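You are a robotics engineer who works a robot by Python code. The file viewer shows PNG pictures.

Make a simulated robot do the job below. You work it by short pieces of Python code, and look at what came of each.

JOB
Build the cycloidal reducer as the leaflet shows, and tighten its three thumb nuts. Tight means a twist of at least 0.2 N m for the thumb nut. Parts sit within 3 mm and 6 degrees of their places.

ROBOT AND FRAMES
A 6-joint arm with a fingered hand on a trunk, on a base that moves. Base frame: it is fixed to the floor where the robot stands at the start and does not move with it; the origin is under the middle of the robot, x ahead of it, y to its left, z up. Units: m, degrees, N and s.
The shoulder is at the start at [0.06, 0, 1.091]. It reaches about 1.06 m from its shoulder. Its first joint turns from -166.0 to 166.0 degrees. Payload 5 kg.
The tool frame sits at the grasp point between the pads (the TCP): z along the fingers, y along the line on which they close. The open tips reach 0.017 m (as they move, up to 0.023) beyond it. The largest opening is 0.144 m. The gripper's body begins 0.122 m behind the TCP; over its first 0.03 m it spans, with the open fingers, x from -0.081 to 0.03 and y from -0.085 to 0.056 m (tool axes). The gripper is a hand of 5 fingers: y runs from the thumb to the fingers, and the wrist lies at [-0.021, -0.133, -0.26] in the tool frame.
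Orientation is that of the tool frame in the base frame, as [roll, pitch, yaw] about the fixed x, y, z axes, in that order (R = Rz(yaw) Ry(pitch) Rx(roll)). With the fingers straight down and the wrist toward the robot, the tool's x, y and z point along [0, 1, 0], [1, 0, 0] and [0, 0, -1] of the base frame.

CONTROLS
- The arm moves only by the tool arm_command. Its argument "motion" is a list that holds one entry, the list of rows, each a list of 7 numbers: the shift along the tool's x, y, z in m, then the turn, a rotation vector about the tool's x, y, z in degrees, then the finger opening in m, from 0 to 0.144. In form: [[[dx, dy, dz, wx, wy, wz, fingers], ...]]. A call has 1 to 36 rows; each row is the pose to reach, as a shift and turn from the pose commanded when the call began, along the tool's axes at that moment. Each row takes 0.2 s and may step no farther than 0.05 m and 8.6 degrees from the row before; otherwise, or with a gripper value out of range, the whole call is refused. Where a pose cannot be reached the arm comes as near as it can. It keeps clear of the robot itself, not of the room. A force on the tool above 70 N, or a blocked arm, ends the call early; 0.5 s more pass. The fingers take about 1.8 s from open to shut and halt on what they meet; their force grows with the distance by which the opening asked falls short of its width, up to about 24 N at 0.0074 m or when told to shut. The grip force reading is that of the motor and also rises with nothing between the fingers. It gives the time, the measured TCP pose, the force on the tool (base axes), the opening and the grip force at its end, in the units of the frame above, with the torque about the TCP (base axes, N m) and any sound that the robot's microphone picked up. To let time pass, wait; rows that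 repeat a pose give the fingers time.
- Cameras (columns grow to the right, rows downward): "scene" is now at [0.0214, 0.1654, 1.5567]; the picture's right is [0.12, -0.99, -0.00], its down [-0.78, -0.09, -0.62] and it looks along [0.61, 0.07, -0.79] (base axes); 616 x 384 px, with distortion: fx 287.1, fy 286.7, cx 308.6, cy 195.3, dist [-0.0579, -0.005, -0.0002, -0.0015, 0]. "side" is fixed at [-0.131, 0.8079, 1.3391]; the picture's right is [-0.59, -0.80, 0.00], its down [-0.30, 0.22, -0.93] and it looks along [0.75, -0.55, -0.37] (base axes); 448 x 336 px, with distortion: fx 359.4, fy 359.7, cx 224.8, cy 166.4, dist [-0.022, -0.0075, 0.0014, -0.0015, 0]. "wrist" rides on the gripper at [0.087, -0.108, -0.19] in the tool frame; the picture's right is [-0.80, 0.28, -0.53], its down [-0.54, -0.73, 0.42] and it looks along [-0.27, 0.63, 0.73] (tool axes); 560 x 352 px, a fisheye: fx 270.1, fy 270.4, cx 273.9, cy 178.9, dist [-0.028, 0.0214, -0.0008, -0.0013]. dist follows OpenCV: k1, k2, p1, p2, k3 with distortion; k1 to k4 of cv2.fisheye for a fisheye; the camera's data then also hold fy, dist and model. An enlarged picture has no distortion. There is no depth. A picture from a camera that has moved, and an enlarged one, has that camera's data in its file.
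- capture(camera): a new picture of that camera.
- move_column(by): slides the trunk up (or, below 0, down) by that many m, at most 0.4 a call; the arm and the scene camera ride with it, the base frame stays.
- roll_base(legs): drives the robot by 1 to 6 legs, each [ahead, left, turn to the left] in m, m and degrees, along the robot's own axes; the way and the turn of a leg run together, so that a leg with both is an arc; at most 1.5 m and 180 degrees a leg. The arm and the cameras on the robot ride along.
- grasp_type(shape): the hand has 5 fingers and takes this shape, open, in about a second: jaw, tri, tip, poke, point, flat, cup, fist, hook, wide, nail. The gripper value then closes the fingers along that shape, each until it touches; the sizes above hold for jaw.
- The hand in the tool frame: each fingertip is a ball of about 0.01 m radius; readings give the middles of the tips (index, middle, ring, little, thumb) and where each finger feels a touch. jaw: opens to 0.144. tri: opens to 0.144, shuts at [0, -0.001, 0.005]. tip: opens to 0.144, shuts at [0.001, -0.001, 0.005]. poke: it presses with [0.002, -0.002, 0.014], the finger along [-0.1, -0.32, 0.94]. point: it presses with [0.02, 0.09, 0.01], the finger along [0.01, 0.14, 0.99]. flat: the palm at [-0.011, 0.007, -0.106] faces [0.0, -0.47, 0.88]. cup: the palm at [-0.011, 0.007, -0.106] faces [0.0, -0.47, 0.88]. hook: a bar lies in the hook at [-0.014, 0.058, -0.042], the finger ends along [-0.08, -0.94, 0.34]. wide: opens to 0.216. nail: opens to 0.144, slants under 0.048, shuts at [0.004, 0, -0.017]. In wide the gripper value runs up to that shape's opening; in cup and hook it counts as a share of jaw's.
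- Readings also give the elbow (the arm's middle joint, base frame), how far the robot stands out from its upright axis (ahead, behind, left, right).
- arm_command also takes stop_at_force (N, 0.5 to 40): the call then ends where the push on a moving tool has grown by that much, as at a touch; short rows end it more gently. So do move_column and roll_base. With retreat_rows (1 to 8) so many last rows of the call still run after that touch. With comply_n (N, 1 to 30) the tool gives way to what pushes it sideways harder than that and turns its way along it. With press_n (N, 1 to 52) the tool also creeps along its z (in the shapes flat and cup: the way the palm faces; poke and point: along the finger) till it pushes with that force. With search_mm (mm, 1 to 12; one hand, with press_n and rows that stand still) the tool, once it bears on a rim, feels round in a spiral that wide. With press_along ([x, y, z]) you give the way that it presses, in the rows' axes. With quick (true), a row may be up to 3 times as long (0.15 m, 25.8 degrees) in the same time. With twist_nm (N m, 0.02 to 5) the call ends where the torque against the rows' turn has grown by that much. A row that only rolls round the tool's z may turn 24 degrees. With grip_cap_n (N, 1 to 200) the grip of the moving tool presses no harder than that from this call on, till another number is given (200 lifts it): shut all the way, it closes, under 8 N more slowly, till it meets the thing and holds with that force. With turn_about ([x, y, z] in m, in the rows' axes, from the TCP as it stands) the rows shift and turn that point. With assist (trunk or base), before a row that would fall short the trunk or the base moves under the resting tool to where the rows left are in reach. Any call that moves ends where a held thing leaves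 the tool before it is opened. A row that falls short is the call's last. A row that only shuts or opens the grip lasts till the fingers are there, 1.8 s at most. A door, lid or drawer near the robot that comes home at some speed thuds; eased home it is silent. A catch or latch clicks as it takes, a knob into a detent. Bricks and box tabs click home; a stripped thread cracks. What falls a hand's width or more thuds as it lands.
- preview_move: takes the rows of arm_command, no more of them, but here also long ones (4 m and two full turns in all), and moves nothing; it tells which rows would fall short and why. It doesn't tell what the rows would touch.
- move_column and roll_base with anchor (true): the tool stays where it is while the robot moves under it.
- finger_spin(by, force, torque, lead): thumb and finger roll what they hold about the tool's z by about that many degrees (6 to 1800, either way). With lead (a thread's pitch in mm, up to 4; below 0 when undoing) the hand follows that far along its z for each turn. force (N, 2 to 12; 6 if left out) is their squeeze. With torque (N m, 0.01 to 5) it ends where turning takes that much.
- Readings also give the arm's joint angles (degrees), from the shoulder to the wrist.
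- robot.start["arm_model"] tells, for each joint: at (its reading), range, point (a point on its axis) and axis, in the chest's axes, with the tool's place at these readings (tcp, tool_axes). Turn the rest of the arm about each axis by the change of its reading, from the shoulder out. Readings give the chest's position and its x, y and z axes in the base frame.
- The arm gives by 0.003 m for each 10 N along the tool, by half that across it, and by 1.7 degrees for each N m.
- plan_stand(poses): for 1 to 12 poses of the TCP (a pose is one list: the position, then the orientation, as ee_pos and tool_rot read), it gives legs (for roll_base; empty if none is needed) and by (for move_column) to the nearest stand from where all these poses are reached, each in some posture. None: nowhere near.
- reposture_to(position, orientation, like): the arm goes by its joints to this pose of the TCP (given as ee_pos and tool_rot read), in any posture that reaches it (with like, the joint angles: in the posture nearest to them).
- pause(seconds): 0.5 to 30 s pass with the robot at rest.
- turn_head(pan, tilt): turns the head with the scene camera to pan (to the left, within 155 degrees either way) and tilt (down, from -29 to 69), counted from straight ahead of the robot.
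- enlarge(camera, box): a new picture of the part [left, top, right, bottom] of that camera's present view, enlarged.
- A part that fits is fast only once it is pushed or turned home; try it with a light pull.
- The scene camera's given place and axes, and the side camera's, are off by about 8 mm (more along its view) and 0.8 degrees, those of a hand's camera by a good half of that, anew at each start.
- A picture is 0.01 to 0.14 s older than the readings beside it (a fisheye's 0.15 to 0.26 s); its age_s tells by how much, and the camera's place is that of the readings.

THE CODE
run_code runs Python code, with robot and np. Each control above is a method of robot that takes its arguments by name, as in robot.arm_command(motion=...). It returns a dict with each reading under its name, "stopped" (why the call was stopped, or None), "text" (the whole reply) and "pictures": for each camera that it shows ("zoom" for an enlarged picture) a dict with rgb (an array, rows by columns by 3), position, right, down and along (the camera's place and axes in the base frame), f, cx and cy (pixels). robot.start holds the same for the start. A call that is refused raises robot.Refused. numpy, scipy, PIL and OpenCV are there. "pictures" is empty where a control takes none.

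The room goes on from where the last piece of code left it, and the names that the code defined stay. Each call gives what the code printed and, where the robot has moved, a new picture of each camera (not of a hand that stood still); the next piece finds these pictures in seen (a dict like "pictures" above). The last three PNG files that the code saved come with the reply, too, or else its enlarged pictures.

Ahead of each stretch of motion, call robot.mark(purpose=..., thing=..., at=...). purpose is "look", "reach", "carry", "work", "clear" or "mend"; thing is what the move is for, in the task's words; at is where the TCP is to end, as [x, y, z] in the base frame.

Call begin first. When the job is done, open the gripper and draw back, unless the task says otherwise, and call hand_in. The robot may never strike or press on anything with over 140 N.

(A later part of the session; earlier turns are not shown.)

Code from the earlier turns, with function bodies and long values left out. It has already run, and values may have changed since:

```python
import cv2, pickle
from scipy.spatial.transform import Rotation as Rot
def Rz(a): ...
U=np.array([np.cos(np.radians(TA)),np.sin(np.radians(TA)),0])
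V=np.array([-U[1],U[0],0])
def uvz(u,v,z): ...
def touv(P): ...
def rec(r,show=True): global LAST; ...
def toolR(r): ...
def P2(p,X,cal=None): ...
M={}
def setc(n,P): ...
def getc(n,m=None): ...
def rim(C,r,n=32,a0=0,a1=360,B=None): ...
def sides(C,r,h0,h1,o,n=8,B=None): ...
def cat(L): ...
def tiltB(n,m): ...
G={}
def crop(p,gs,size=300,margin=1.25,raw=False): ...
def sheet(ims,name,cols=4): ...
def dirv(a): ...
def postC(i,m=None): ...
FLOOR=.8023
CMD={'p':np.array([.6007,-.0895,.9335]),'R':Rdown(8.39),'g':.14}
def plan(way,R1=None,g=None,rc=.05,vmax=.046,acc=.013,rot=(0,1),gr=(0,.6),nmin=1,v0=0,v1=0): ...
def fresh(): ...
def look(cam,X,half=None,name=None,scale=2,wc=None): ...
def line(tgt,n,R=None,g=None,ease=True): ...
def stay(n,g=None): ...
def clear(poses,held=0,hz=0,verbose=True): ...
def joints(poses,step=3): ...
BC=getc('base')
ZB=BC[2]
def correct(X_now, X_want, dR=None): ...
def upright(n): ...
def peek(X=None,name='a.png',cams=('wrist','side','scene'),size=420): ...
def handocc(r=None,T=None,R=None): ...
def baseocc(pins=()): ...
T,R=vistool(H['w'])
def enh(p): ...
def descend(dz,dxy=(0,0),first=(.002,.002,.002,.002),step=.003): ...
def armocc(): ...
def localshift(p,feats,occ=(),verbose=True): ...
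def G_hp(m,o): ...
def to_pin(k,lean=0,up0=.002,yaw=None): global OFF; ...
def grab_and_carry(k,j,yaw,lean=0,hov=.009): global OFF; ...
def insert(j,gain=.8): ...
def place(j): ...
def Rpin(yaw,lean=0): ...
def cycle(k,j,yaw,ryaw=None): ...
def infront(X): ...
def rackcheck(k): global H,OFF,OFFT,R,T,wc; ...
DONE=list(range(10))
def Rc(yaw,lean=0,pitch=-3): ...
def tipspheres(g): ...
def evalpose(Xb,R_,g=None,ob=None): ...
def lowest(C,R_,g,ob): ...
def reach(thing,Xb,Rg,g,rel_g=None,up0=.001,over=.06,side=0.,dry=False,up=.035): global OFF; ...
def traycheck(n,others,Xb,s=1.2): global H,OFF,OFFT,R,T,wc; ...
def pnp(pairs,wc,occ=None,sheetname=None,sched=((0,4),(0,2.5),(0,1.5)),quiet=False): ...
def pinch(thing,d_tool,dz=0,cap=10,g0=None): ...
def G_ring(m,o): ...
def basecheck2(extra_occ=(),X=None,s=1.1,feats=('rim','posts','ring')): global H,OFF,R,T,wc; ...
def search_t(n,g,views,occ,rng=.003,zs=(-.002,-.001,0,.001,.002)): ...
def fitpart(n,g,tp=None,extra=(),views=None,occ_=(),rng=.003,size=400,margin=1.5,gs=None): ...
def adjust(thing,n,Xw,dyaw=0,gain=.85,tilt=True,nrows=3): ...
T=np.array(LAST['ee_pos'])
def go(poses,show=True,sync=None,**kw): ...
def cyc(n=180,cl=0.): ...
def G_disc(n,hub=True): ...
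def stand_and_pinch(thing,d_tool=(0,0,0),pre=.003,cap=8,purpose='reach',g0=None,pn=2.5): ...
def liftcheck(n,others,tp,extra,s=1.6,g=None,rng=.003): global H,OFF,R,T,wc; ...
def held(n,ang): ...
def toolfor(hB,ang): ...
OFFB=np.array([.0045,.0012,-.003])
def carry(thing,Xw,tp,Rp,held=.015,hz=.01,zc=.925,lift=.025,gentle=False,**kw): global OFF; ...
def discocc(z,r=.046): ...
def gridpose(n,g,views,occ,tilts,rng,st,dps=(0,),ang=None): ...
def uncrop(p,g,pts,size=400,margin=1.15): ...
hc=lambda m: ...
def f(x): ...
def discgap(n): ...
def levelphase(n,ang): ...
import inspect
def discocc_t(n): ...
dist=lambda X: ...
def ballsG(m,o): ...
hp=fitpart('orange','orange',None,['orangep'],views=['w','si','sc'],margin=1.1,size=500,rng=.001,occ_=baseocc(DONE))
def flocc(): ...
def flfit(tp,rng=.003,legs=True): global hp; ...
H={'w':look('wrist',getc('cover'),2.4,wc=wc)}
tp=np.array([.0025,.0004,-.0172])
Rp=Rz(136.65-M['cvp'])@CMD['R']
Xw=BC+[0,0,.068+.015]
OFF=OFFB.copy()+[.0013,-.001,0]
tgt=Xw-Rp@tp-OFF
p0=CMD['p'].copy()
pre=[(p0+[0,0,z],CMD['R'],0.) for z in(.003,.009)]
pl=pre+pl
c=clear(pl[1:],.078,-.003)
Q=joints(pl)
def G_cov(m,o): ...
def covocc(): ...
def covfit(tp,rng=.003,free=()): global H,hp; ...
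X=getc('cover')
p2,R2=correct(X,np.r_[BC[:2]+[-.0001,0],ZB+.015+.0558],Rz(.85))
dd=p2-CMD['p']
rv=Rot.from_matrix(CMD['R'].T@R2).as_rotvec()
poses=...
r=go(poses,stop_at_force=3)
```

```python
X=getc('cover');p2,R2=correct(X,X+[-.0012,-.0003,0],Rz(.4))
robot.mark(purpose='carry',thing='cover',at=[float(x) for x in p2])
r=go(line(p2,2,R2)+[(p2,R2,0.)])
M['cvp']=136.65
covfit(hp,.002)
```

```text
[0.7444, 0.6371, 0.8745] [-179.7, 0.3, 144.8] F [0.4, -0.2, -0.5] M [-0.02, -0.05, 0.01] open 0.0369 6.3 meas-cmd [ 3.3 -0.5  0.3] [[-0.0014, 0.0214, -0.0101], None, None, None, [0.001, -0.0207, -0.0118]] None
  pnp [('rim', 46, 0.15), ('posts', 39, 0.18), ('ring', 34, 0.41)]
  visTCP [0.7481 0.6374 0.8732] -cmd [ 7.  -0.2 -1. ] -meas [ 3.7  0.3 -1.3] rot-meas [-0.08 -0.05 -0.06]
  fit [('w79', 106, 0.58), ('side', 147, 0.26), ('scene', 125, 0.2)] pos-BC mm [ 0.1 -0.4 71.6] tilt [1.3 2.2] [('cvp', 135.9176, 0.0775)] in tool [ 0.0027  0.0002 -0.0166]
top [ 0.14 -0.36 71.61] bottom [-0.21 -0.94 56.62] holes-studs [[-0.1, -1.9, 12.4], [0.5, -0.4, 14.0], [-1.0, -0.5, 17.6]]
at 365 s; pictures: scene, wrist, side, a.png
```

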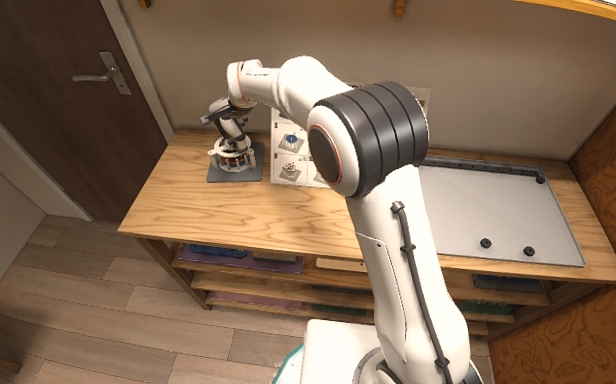

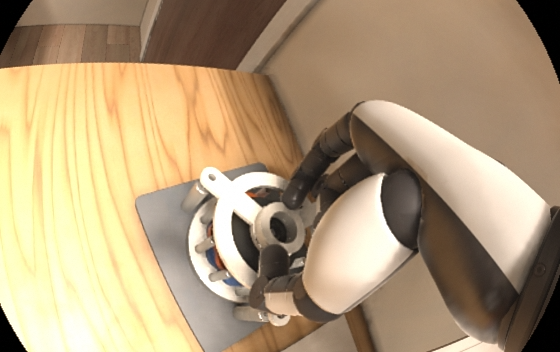

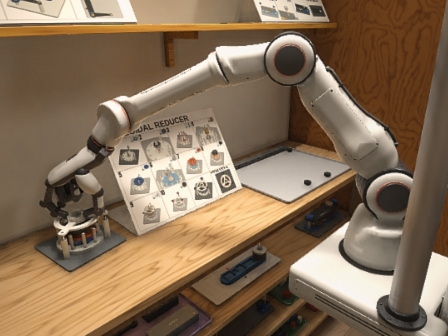

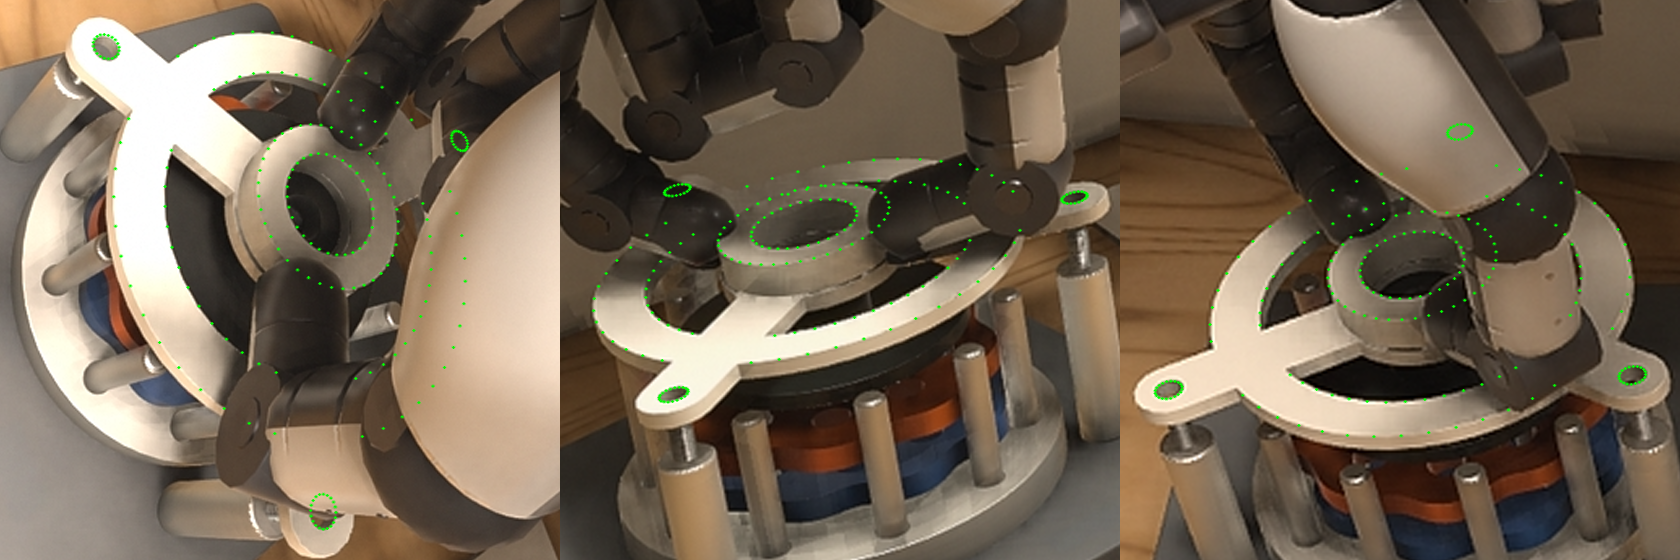

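```python
X=getc('cover')-tiltB('cover',M)[:,2]*.015;p2,R2=correct(X,np.r_[BC[:2]+[0,-.0001],X[2]-.0008],Rz(.75)@upright('cover'))
robot.mark(purpose='carry',thing='cover',at=[float(x) for x in p2])
r=go(line(p2,2,R2)+[(p2,R2,0.)])
M['cvp']=136.65;M['covertx']=M['coverty']=0
covfit(hp,.002)
```

```text
[0.745, 0.6376, 0.8767] [177.6, 0.2, 145.3] F [0.1, 0.1, -1.0] M [0.04, -0.02, 0.02] open 0.0362 6.0 meas-cmd [ 3.6 -0.9  3.3] [[-0.001, 0.0228, -0.0097], None, None, None, [-0.0003, -0.0212, -0.011]] None
  pnp [('rim', 50, 0.12), ('posts', 46, 0.22), ('ring', 35, 0.49)]
  visTCP [0.7486 0.6382 0.8738] -cmd [ 7.2 -0.3  0.4] -meas [ 3.6  0.6 -2.9] rot-meas [-0.13 -0.03 -0.01]
  fit [('w80', 95, 0.89), ('side', 152, 0.22), ('scene', 124, 0.13)] pos-BC mm [ 0.5  0.7 71.7] tilt [ 0.7 -0.7] [('cvp', 135.689, 0.0699)] in tool [ 0.003   0.0011 -0.016 ]
top [ 0.51  0.73 71.69] bottom [ 0.33  0.92 56.69] holes-studs [[0.5, -0.2, 14.1], [1.2, 1.6, 15.9], [-0.8, 1.3, 14.1]]
at 366 s; pictures: scene, wrist, side, a.png
```

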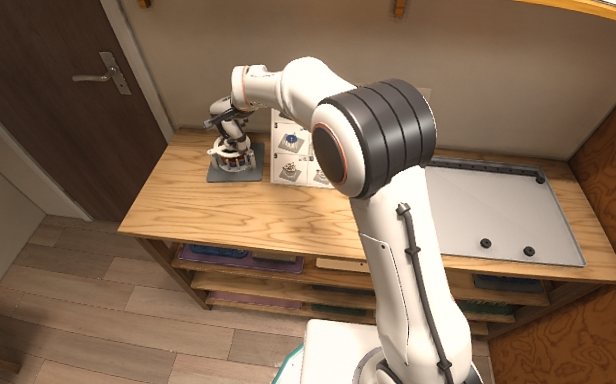

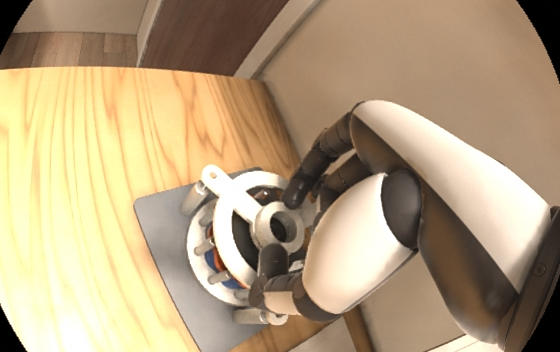

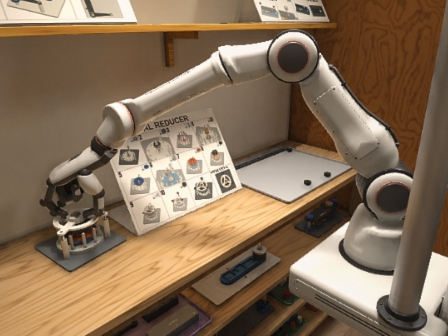

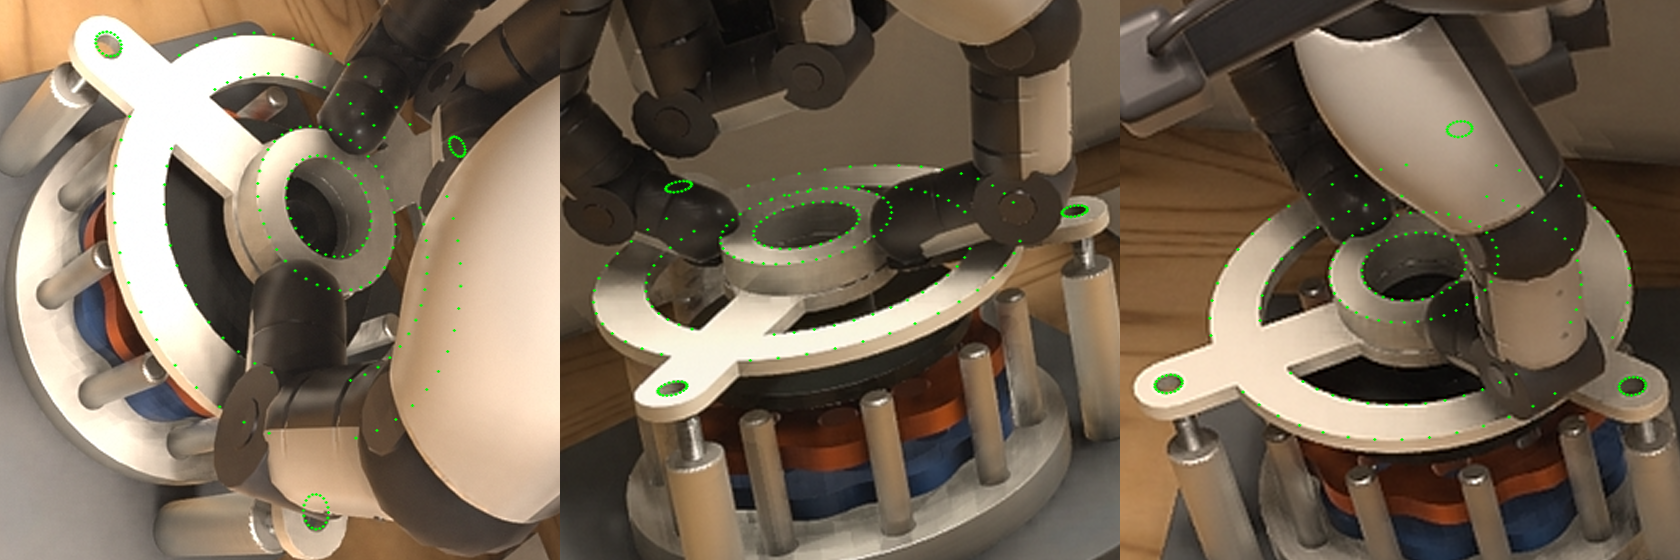

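```python
def covrep():
    B=tiltB('cover',M);C=getc('cover');Cb=C-B[:,2]*.015
    print('top',np.round((C-BC)*1e3,2),'bottom',np.round((Cb-BC)*1e3,2),'holes-studs',[np.round((Cb+B@dirv(M['cvp']+120*((i-1)%3))*.069-postC(i))*1e3,1).tolist() for i in range(3)])
fitpart('cover','cov',None,['cvp'],views=['si','sc'],margin=1.1,size=560,rng=.001);covrep()
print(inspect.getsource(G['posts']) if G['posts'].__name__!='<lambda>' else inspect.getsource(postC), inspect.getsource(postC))
G['studs']=lambda m,o:cat([sides(postC(i),.003,.001,.011,o,8) for i in range(3)]+[rim(postC(i),.007,24) for i in range(3)])
ims=[]
for v in('si','sc','w'):
    for i in(1,2):
        G['tmp']=lambda m,o,i=i:cat([sides(postC(i),.003,.001,.011,o,8),rim(postC(i),.007,24),rim(postC(i)+[0,0,.0197],.0034,20)])
        ims.append(crop(H[v],'tmp',400,1.3))
sheet(ims,'a.png',3)
```

```text
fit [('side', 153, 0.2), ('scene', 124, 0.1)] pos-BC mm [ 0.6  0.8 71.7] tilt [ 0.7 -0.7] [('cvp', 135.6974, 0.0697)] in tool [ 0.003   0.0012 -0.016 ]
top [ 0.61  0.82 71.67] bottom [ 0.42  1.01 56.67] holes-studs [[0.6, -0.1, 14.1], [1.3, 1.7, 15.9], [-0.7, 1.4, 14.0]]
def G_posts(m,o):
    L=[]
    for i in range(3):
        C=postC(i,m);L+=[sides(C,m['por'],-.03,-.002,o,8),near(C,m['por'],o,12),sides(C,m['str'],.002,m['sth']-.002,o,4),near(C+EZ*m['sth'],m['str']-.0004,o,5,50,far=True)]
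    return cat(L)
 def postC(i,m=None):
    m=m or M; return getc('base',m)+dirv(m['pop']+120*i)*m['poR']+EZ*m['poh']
at 366 s; pictures: a.png
```

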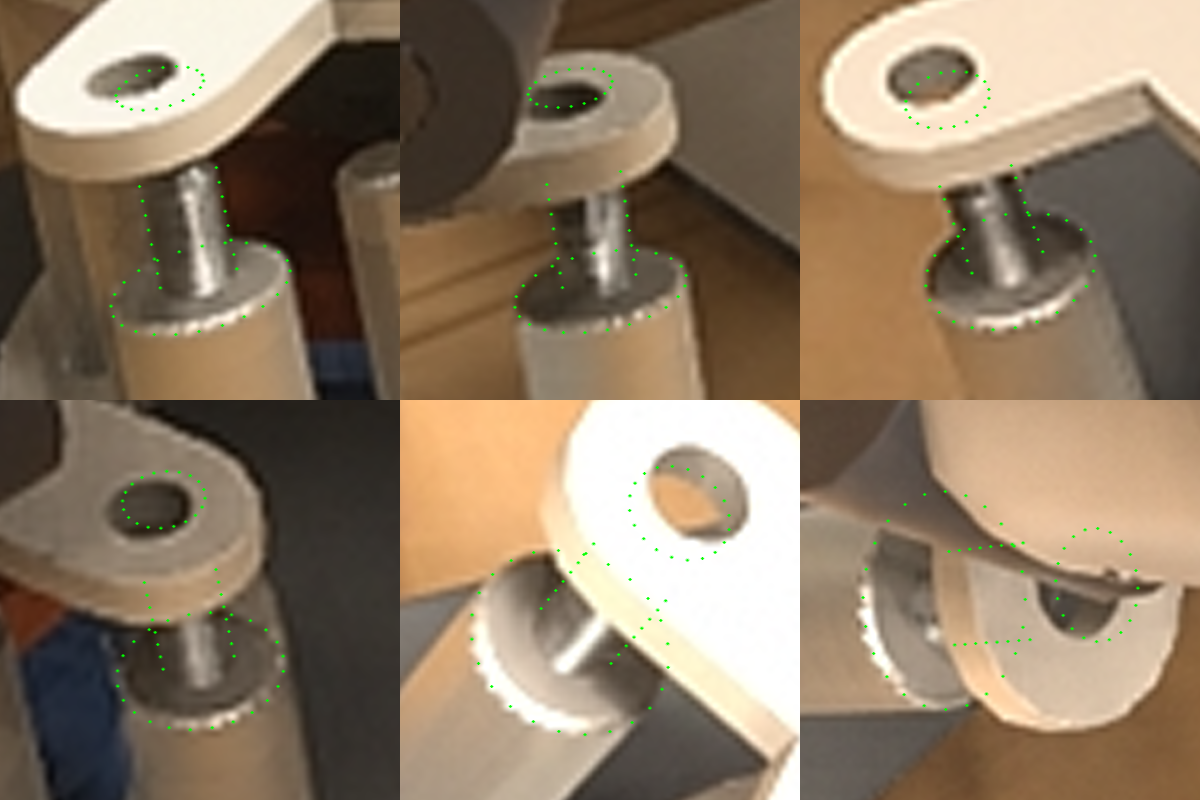

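```python
X=getc('cover')-tiltB('cover',M)[:,2]*.015;poses=[]
for a,dz in[(.6,.0003),(1,.001),(1,.002),(1,.0035),(1,.005),(1,.005)]:
    p2,R2=correct(X,X+np.r_[np.array([-.0004,-.0008])*a,-dz],Rz(1.0*a));poses.append((p2,R2,0.))
robot.mark(purpose='carry',thing='cover',at=[float(x) for x in p2])
r=go(poses,stop_at_force=3)
M['cvp']=136.65;M['covertx']=M['coverty']=0
covfit(hp,.002)
```

```text
[0.7449, 0.6387, 0.8699] [177.5, 0.3, 146.4] F [-0.2, 0.6, -0.8] M [-0.03, 0.01, 0.01] open 0.0362 5.9 meas-cmd [3.9 0.9 1.5] [[-0.0009, 0.022, -0.0098], None, None, None, [0.0002, -0.0215, -0.0115]] None
  pnp [('rim', 49, 0.14), ('posts', 39, 0.22), ('ring', 26, 0.49)]
  visTCP [0.7481 0.638  0.8683] -cmd [ 7.1  0.2 -0.1] -meas [ 3.2 -0.7 -1.6] rot-meas [-0.04  0.01 -0.1 ]
  fit [('w81', 110, 0.22), ('side', 153, 0.18), ('scene', 120, 0.18)] pos-BC mm [-0.  -0.1 66. ] tilt [ 0.8 -0.6] [('cvp', 136.6743, 0.0552)] in tool [ 0.0026  0.0007 -0.0158]
top [-0.   -0.13 65.99] bottom [-0.2   0.02 50.99] holes-studs [[-0.4, 0.0, 8.3], [-0.1, -0.1, 10.1], [-0.1, 0.2, 8.5]]
at 367 s; pictures: scene, wrist, side, a.png
```

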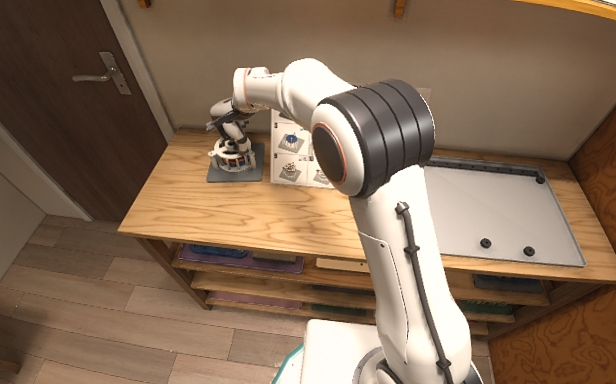

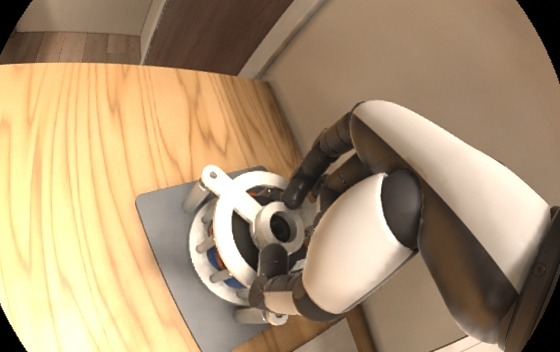

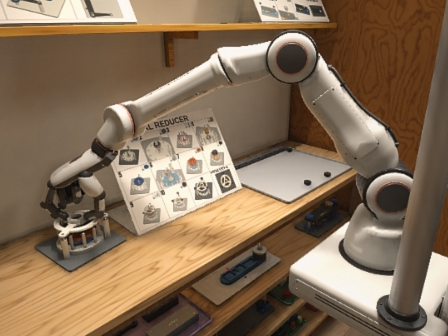

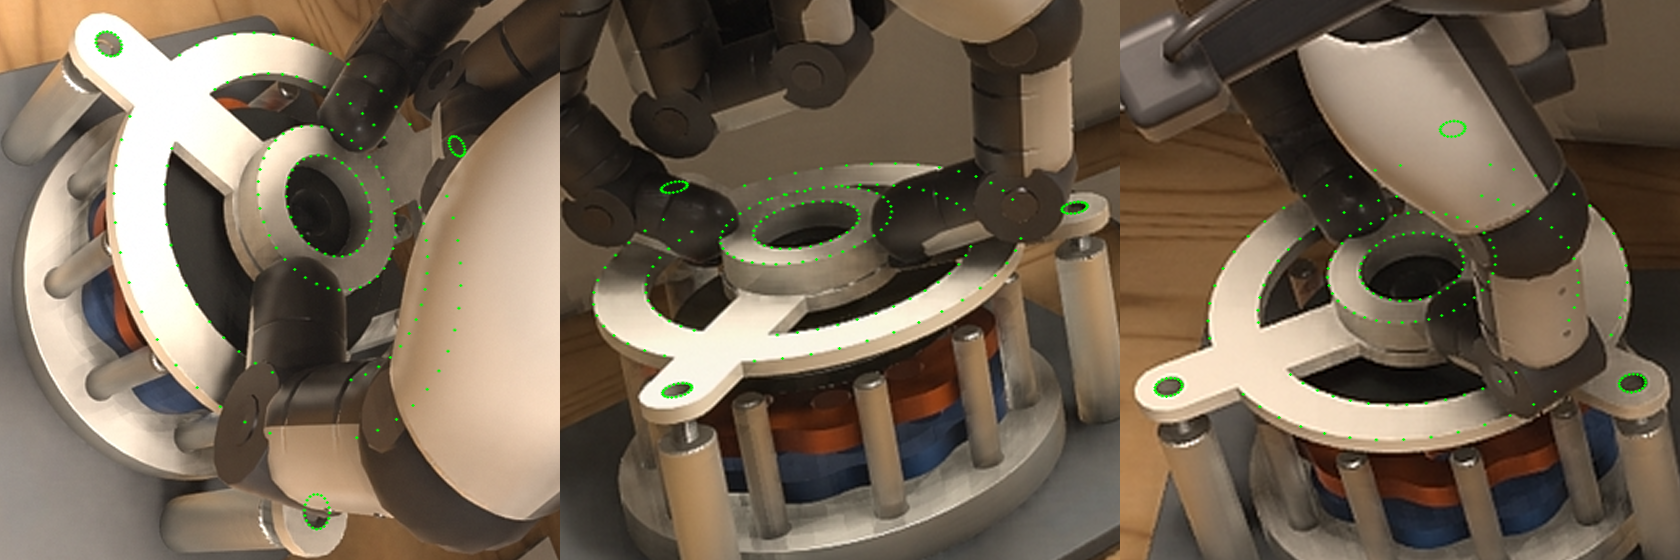

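```python
poses=descend(.0095,(0,0),first=(.002,.003),step=.0025)
robot.mark(purpose='carry',thing='cover',at=[float(x) for x in poses[-1][0]])
r=go(poses,stop_at_force=4)
robot.mark(purpose='clear',thing='cover',at=[float(x) for x in CMD['p']])
r=go(stay(2,.045))
setc('cover',BC+[0,0,.057]);M['cvp']=136.65;M['covertx']=M['coverty']=0
covfit(None,.0015)
```

```text
[0.7458, 0.6369, 0.8614] [177.6, 0.3, 146.3] F [0.0, -0.6, 0.7] M [0.03, -0.01, -0.02] open 0.0354 5.7 meas-cmd [ 4.8 -0.9  2.5] [[0.0006, 0.0215, -0.0104], None, None, None, [0.0003, -0.0211, -0.0117]] None
 [0.746, 0.6366, 0.8611] [177.7, 0.3, 146.3] F [0.1, 1.1, 2.2] M [0.03, 0.02, -0.03] open 0.0443 0.1 meas-cmd [ 5.  -1.2  2.2] [None, None, None, None, [-0.004, -0.0272, -0.0077]] None
  pnp [('rim', 42, 0.11), ('posts', 9, 0.16), ('ring', 16, 0.4)]
  visTCP [0.7491 0.6383 0.8596] -cmd [8.  0.5 0.7] -meas [ 3.1  1.7 -1.5] rot-meas [-0.    0.   -0.05]
  fit [('w82', 105, 0.39), ('side', 159, 0.27), ('scene', 124, 0.2)] pos-BC mm [ 0.4  0.2 57.5] tilt [0.  0.1] [('cvp', 136.6246, 0.0731)] in tool [ 0.0031  0.0004 -0.0161]
top [ 0.41  0.24 57.49] bottom [ 0.4   0.21 42.49] holes-studs [[0.3, 0.1, 0.4], [0.5, 0.1, 0.4], [0.4, 0.3, 0.7]]
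at 370 s; pictures: scene, wrist, side, a.png
```

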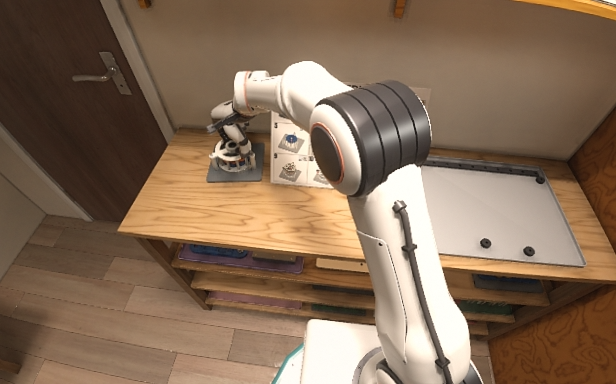

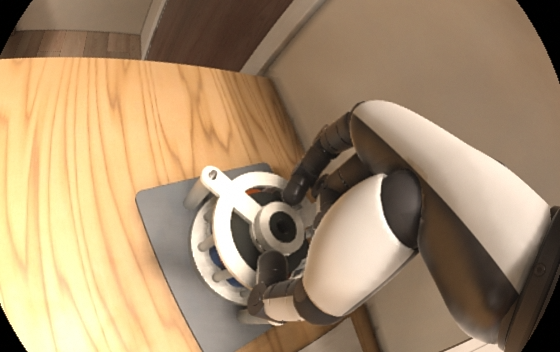

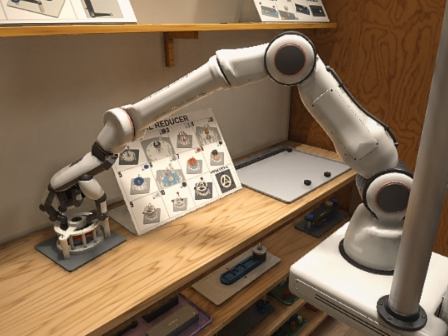

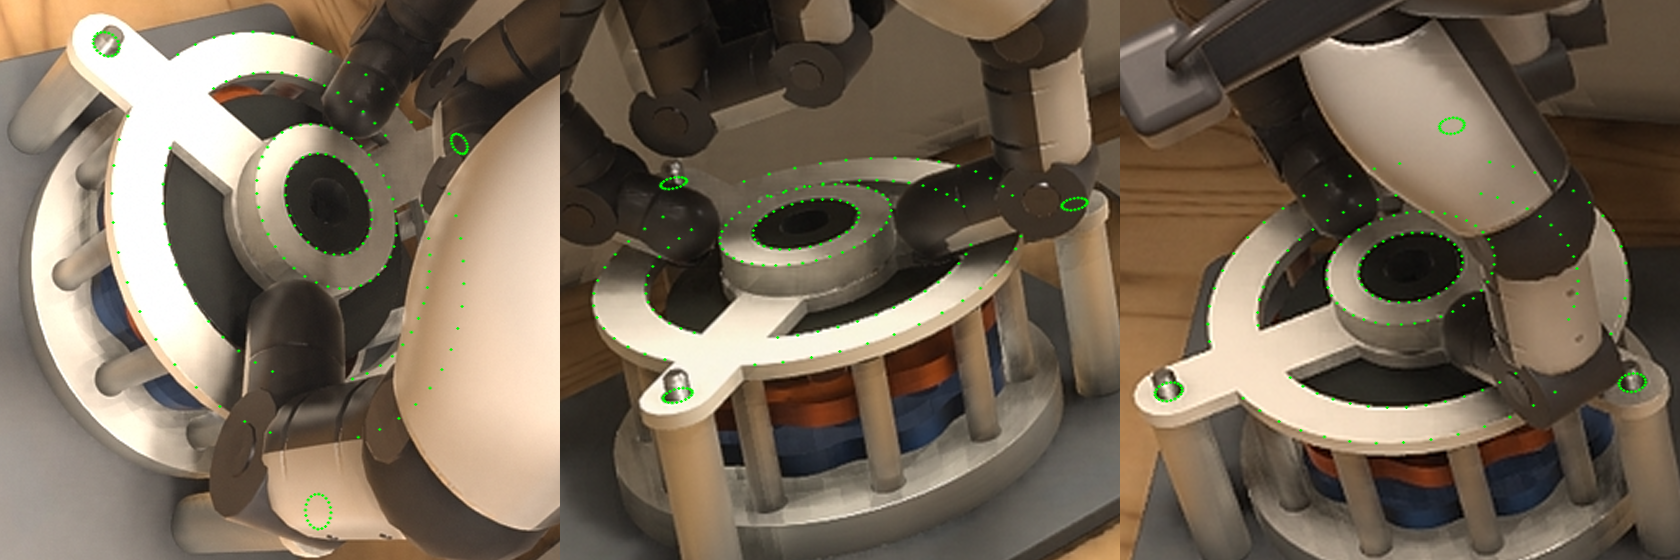

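```python
z1=robot.enlarge(camera='side',box=[165,175,220,220])['pictures']['zoom']['rgb']
z2=robot.enlarge(camera='side',box=[190,160,245,205])['pictures']['zoom']['rgb']
ims=[cv2.resize(z,(640,520),interpolation=cv2.INTER_CUBIC) for z in(z1,z2)]
from PIL import Image
Image.fromarray(np.hstack(ims)).save('a.png')
fresh();ims=[]
for n in('nut1','nut2','nut3'):
    for c in('side','scene'):
        z=look(c,getc(n),1);ims.append(crop(z,n,400,1.8,raw=True))
sheet(ims,'b.png',3)
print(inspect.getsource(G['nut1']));print({k:round(v,4) for k,v in M.items() if k.startswith('n')},M['str'],M['sth'],M['poh'])
```

```text
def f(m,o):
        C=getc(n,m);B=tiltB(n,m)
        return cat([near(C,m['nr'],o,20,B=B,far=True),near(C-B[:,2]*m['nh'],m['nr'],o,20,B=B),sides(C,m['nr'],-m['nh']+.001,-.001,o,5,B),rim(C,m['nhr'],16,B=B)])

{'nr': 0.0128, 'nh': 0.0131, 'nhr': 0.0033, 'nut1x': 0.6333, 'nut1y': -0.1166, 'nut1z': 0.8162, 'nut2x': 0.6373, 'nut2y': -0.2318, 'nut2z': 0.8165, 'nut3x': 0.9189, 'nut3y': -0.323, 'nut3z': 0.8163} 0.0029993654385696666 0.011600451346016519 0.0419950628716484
at 370 s; pictures: a.png, b.png
```

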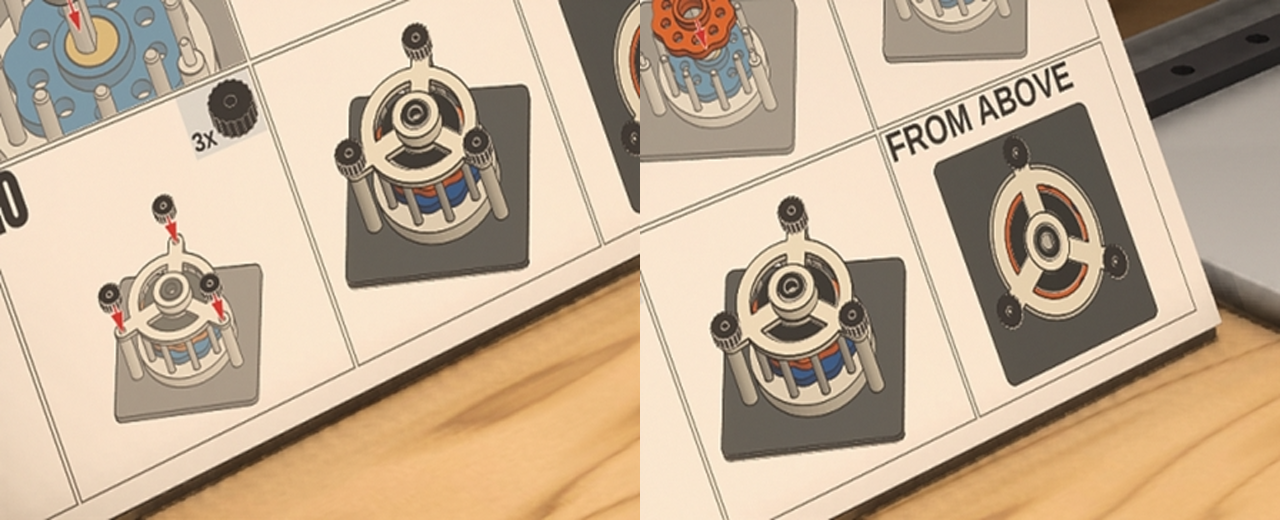

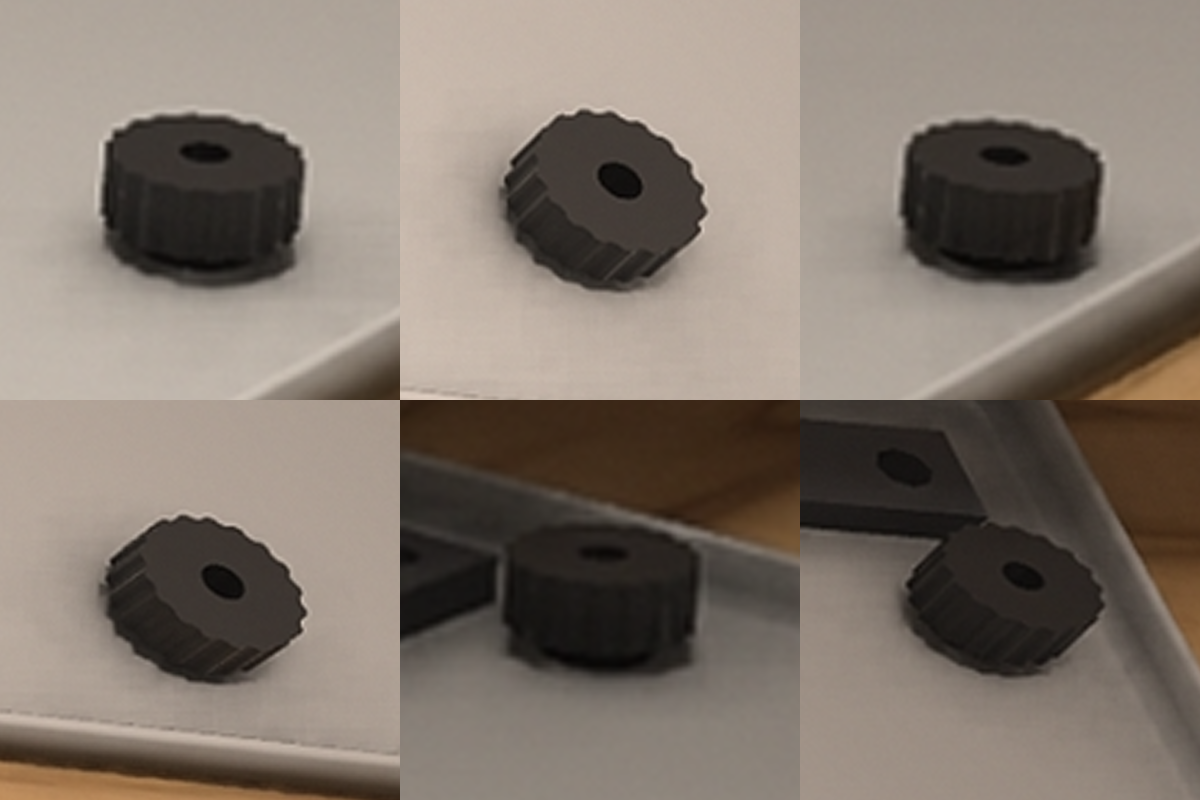

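```python
for i in range(3):
    print('post',i,np.round(touv(postC(i)),3))
    for yw in(-70,-55,-40,-25,-10,5,20,35,50,65):
        print('   ',yw,evalpose(postC(i)+[0,0,.015],Rc(yw,0,0)))
for n in('nut1','nut2','nut3'):
    print(n,np.round(touv(getc(n)),3))
    for yw in(-90,-70,-50,-30,-10,10,30,50,70):
        print('   ',yw,evalpose(getc(n)-[0,0,.002],Rc(yw,0,0)))
```

```text
post 0 [0.898 0.536 0.86 ]
    -70 leaf 59 wall 13 right 1054 J4 12 J5 -79 J6 126 J7 65 e 57
    -55 leaf 49 wall 34 right 1044 J4 12 J5 -77 J6 118 J7 57 e 33
    -40 leaf 44 wall 29 right 1038 J4 12 J5 -72 J6 110 J7 49 e 9
    -25 leaf 43 wall 26 right 1038 J4 38 J5 -61 J6 86 J7 53 e 0
    -10 leaf 50 wall 25 right 1042 J4 52 J5 -53 J6 68 J7 48 e 0
    5 leaf 52 wall 21 right 1028 J4 60 J5 -43 J6 54 J7 37 e 0
    20 leaf 43 wall 7 right 995 J4 64 J5 -29 J6 44 J7 17 e 0
    35 leaf 39 wall -3 right 967 J4 64 J5 -11 J6 41 J7 -11 e 0
    50 leaf 19 wall -8 right 945 J4 60 J5 5 J6 46 J7 -39 e 0
    65 leaf -0 wall -8 right 931 J4 52 J5 12 J6 57 J7 -63 e 0
post 1 [0.787 0.58  0.86 ]
    -70 leaf 125 wall 125 right 1098 J4 12 J5 -88 J6 141 J7 61 e 31
    -55 leaf 123 wall 145 right 1088 J4 12 J5 -85 J6 132 J7 55 e 7
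    -40 leaf 109 wall 140 right 1082 J4 41 J5 -70 J6 104 J7 66 e 0
    -25 leaf 100 wall 137 right 1082 J4 57 J5 -63 J6 85 J7 66 e 0
    -10 leaf 98 wall 137 right 1086 J4 67 J5 -58 J6 69 J7 61 e 0
    5 leaf 103 wall 133 right 1072 J4 75 J5 -51 J6 54 J7 52 e 0
    20 leaf 112 wall 119 right 1039 J4 79 J5 -39 J6 42 J7 35 e 0
    35 leaf 113 wall 109 right 1011 J4 81 J5 -20 J6 34 J7 9 e 0
    50 leaf 108 wall 103 right 989 J4 79 J5 2 J6 35 J7 -25 e 0
    65 leaf 101 wall 103 right 975 J4 75 J5 16 J6 43 J7 -55 e 0
post 2 [0.804 0.462 0.86 ]
    -70 leaf 6 wall 107 right 979 J4 47 J5 -73 J6 120 J7 77 e 0
    -55 leaf 10 wall 128 right 969 J4 61 J5 -68 J6 101 J7 78 e 0
    -40 leaf 15 wall 122 right 964 J4 72 J5 -64 J6 85 J7 76 e 0
    -25 leaf 7 wall 119 right 963 J4 81 J5 -61 J6 70 J7 72 e 0
    -10 leaf 1 wall 119 right 968 J4 88 J5 -56 J6 55 J7 64 e 0
    5 leaf -11 wall 115 right 953 J4 93 J5 -48 J6 42 J7 51 e 0
    20 leaf -4 wall 101 right 920 J4 95 J5 -32 J6 31 J7 28 e 0
    35 leaf 0 wall 91 right 892 J4 95 J5 -6 J6 27 J7 -9 e 0
    50 leaf 10 wall 86 right 871 J4 93 J5 16 J6 33 J7 -46 e 0
    65 leaf 8 wall 85 right 857 J4 88 J5 25 J6 44 J7 -72 e 0
nut1 [ 0.61  -0.206  0.816]
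    -90 leaf 144 wall 257 right 330 J4 135 J5 -68 J6 51 J7 98 e 0
    -70 leaf 174 wall 301 right 311 J4 140 J5 -71 J6 33 J7 89 e 0
    -50 leaf 215 wall 320 right 299 J4 143 J5 -60 J6 14 J7 66 e 0
    -30 leaf 222 wall 315 right 295 J4 142 J5 48 J6 11 J7 -62 e 0
    -10 leaf 210 wall 314 right 300 J4 138 J5 55 J6 29 J7 -100 e 0
    10 leaf 200 wall 305 right 274 J4 131 J5 45 J6 46 J7 -118 e 0
    30 leaf 191 wall 289 right 233 J4 123 J5 32 J6 61 J7 -133 e 0
    50 leaf 187 wall 280 right 203 J4 114 J5 20 J6 75 J7 -147 e 0
    70 leaf 189 wall 281 right 186 J4 106 J5 7 J6 88 J7 -161 e 0
nut2 [ 0.597 -0.321  0.816]
    -90 leaf 221 wall 270 right 215 J4 127 J5 -68 J6 41 J7 89 e 0
    -70 leaf 235 wall 314 right 197 J4 131 J5 -65 J6 22 J7 75 e 0
    -50 leaf 267 wall 333 right 185 J4 132 J5 -6 J6 8 J7 3 e 0
    -30 leaf 309 wall 327 right 181 J4 129 J5 52 J6 21 J7 -82 e 0
    -10 leaf 316 wall 326 right 186 J4 123 J5 47 J6 39 J7 -106 e 0
    10 leaf 306 wall 317 right 159 J4 115 J5 36 J6 56 J7 -122 e 0
    30 leaf 295 wall 301 right 119 J4 105 J5 24 J6 71 J7 -137 e 0
    50 leaf 288 wall 293 right 88 J4 96 J5 11 J6 86 J7 -152 e 0
    70 leaf 287 wall 293 right 72 J4 87 J5 -2 J6 100 J7 -168 e 0
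nut3 [ 0.863 -0.451  0.816]
    -90 leaf 233 wall 4 right 85 J4 59 J5 -56 J6 64 J7 60 e 0
    -70 leaf 258 wall 48 right 66 J4 69 J5 -45 J6 45 J7 45 e 0
    -50 leaf 257 wall 67 right 54 J4 72 J5 -22 J6 32 J7 13 e 0
    -30 leaf 274 wall 62 right 50 J4 69 J5 7 J6 34 J7 -33 e 0
    -10 leaf 310 wall 61 right 55 J4 60 J5 19 J6 49 J7 -68 e 0
    10 leaf 356 wall 52 right 29 J4 43 J5 17 J6 71 J7 -92 e 0
    30 leaf 381 wall 36 right -12 J4 12 J5 6 J6 99 J7 -112 e 12
    50 leaf 373 wall 27 right -42 J4 12 J5 2 J6 109 J7 -133 e 45
    70 leaf 370 wall 28 right -59 J4 12 J5 -6 J6 119 J7 -154 e 75
at 370 s; pictures: none, as the robot has not moved
```

```python
def gridim(p,X,half,zs,size=700,step=.01):
    G['tmp']=lambda m,o:(np.array([X+U*half*a+V*half*b for a in(-1,1) for b in(-1,1)]),)*2
    a=P2(p,G['tmp'](M,None)[0]);c=(a.max(0)+a.min(0))/2;h=(a.max(0)-a.min(0)).max()/2+4;s=size/(2*h)
    A=np.array([[s,0,size/2-s*c[0]],[0,s,size/2-s*c[1]]]);im=cv2.warpAffine(enh(p['rgb']) if False else p['rgb'],A,(size,size),flags=cv2.INTER_CUBIC)
    im=np.clip((im/255.)**.7*255,0,255).astype(np.uint8)
    q=touv(X);us=np.arange(np.ceil((q[0]-half)/step),np.floor((q[0]+half)/step)+1)*step;vs=np.arange(np.ceil((q[1]-half)/step),np.floor((q[1]+half)/step)+1)*step
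    for z,col in zip(zs,[(0,255,0),(255,0,0)]):
        for u in us:
            for v in vs:
                w=P2(p,uvz(u,v,z))[0]@A[:,:2].T+A[:,2];cv2.circle(im,(int(w[0]*16),int(w[1]*16)),24,col,-1,cv2.LINE_AA,4)
                if z==zs[0] and (u==us[0] or v==vs[-1]): cv2.putText(im,'%.0f'%(v*1e3 if u==us[0] else u*1e3),(int(w[0])+3,int(w[1])-3),0,.4,(255,255,0),1)
    return im
X=getc('nut3')-[0,0,.01]
sheet([gridim(look(c,X,1),X,.045,[FLOOR,.81]) for c in('scene','side')],'a.png',2)
X=(getc('nut1')+getc('nut2'))/2-[0.02,0,.01]
sheet([gridim(look(c,X,1.4),X,.075,[FLOOR,.81]) for c in('scene','side')],'b.png',2)
```

```text
at 370 s; pictures: a.png, b.png
```

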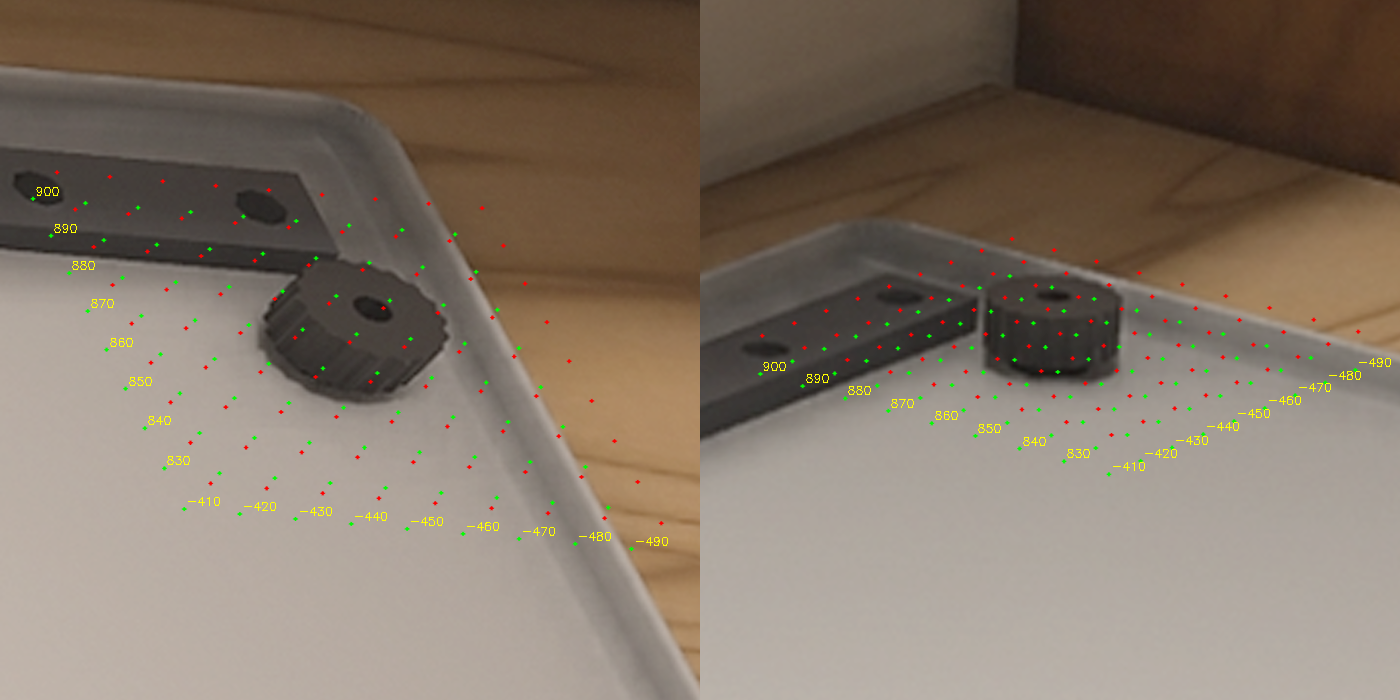

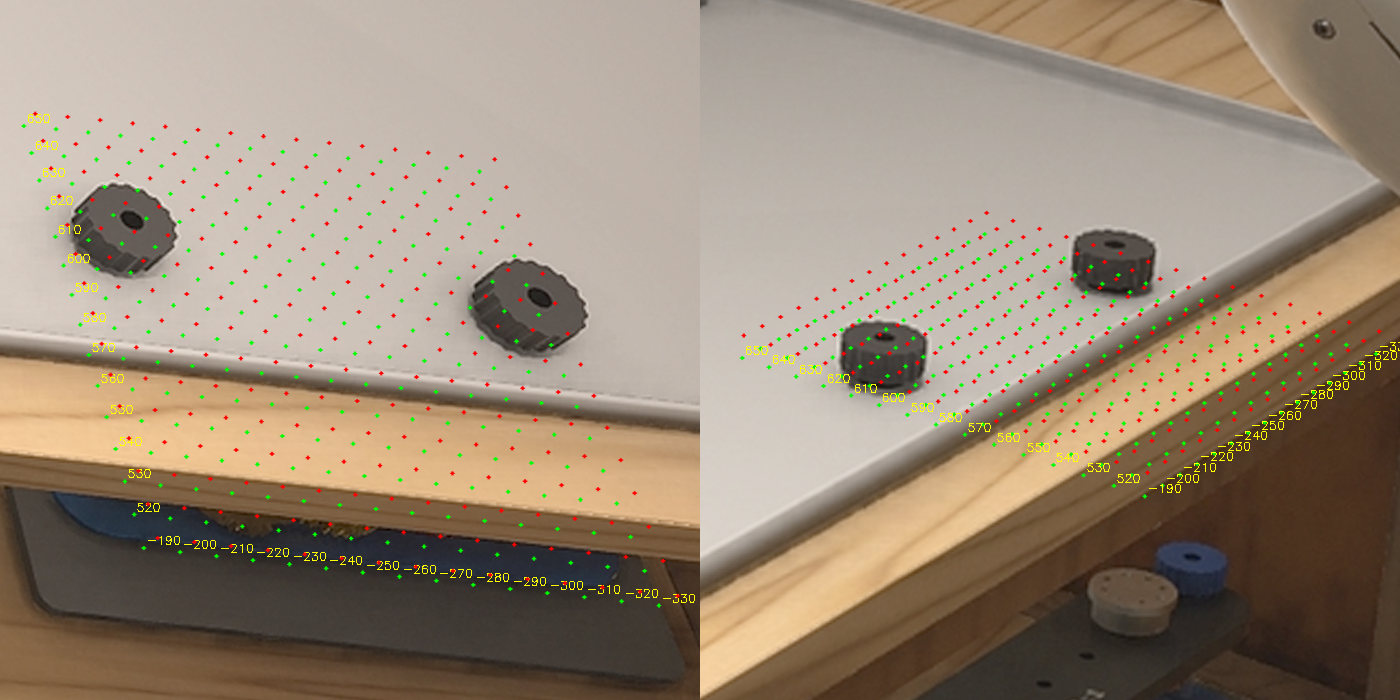

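```python
AIM=np.array([.001,-.0003,.005])
Rg=Rc(-5,0,0);Xb=getc('nut1')+[0,0,.014]
sv=dict(CMD);CMD['p']=CMD['p']+[0,0,.05];CMD['g']=.144
pl=reach('thumb nut',Xb,Rg,.030,dry=True,up=.01,over=.045);Q=joints(pl);print(np.round(Q[:,2]))
CMD.update(sv)
assert Q[:,4].min()>12 and Q[:,6].max()<1
tgt=CMD['p']+[0,0,.05]
robot.mark(purpose='clear',thing='cover',at=[float(x) for x in tgt])
r=go([(CMD['p']+[0,0,z],CMD['R'],.045) for z in(.006,.02,.039,.05)])
robot.mark(purpose='reach',thing='thumb nut',at=[float(x) for x in Xb])
r=rec(robot.grasp_type(shape='tip'),False);print(r['opening'],r['contact_force'],r['ee_pos']);CMD['g']=.144
reach('thumb nut',Xb,Rg,.030,up=.01,over=.045)
e=traycheck('nut1',['rack','nut2','nut3'],Xb,s=1.2)
for v,c in(('si','side'),('sc','scene')): H[v]=look(c,getc('nut1'),1)
sheet([crop(H[v],['nut1'],500,3) for v in('w','si','sc')],'a.png',3)
```

```text
clear leaflet 0.062 (row 0, sphere 21) wall 0.109 right 0.303
J6 min 26, J4 82..141, max step [7. 7. 9. 5. 3. 8.] err 0.0 end [  50.   -2.  136.   48.   35. -101.]
J6 min 26, J4 82..141, max step [7. 7. 9. 5. 3. 8.] err 0.0 end [  50.   -2.  136.   48.   35. -101.]
[ 82.  85.  91.  99. 108. 115. 121. 125. 129. 132. 134. 137. 138. 139. 140. 141. 140. 139. 138. 135. 135. 136. 136.]
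 [0.7443, 0.6395, 0.9111] [177.7, 0.3, 146.5] F [0.4, 1.2, 0.1] M [-0.03, 0.01, 0.0] open 0.0435 0.1 meas-cmd [3.3 1.7 2.2] None None
0.1383 [-0.4, 0.1, 0.8] [0.7443, 0.6394, 0.9107]
clear leaflet 0.062 (row 0, sphere 21) wall 0.109 right 0.303
J6 min 26, J4 82..141, max step [7. 7. 9. 5. 3. 8.] err 0.0 end [  50.   -2.  136.   48.   35. -101.]
None [-0.2, 1.0, -0.4] None None [-0.0004, 0.0266, 0.0058] [-0.0008, -0.0256, 0.0057]
  pnp [('nut1', 38, 0.52), ('rack', 128, 0.35), ('rack', 153, 0.35), ('rack', 95, 0.37), ('nut3', 10, 0.63)]
  visTCP [ 0.6305 -0.1181  0.8427] -cmd [ 0.9 -2.6  5.5] -meas [ 3.2 -1.4 -1.6] rot-meas [-0.07 -0.15 -0.03]
  to go (tool, mm) [0.4 3.1 7.5]
at 378 s; pictures: scene, wrist, side, a.png
```

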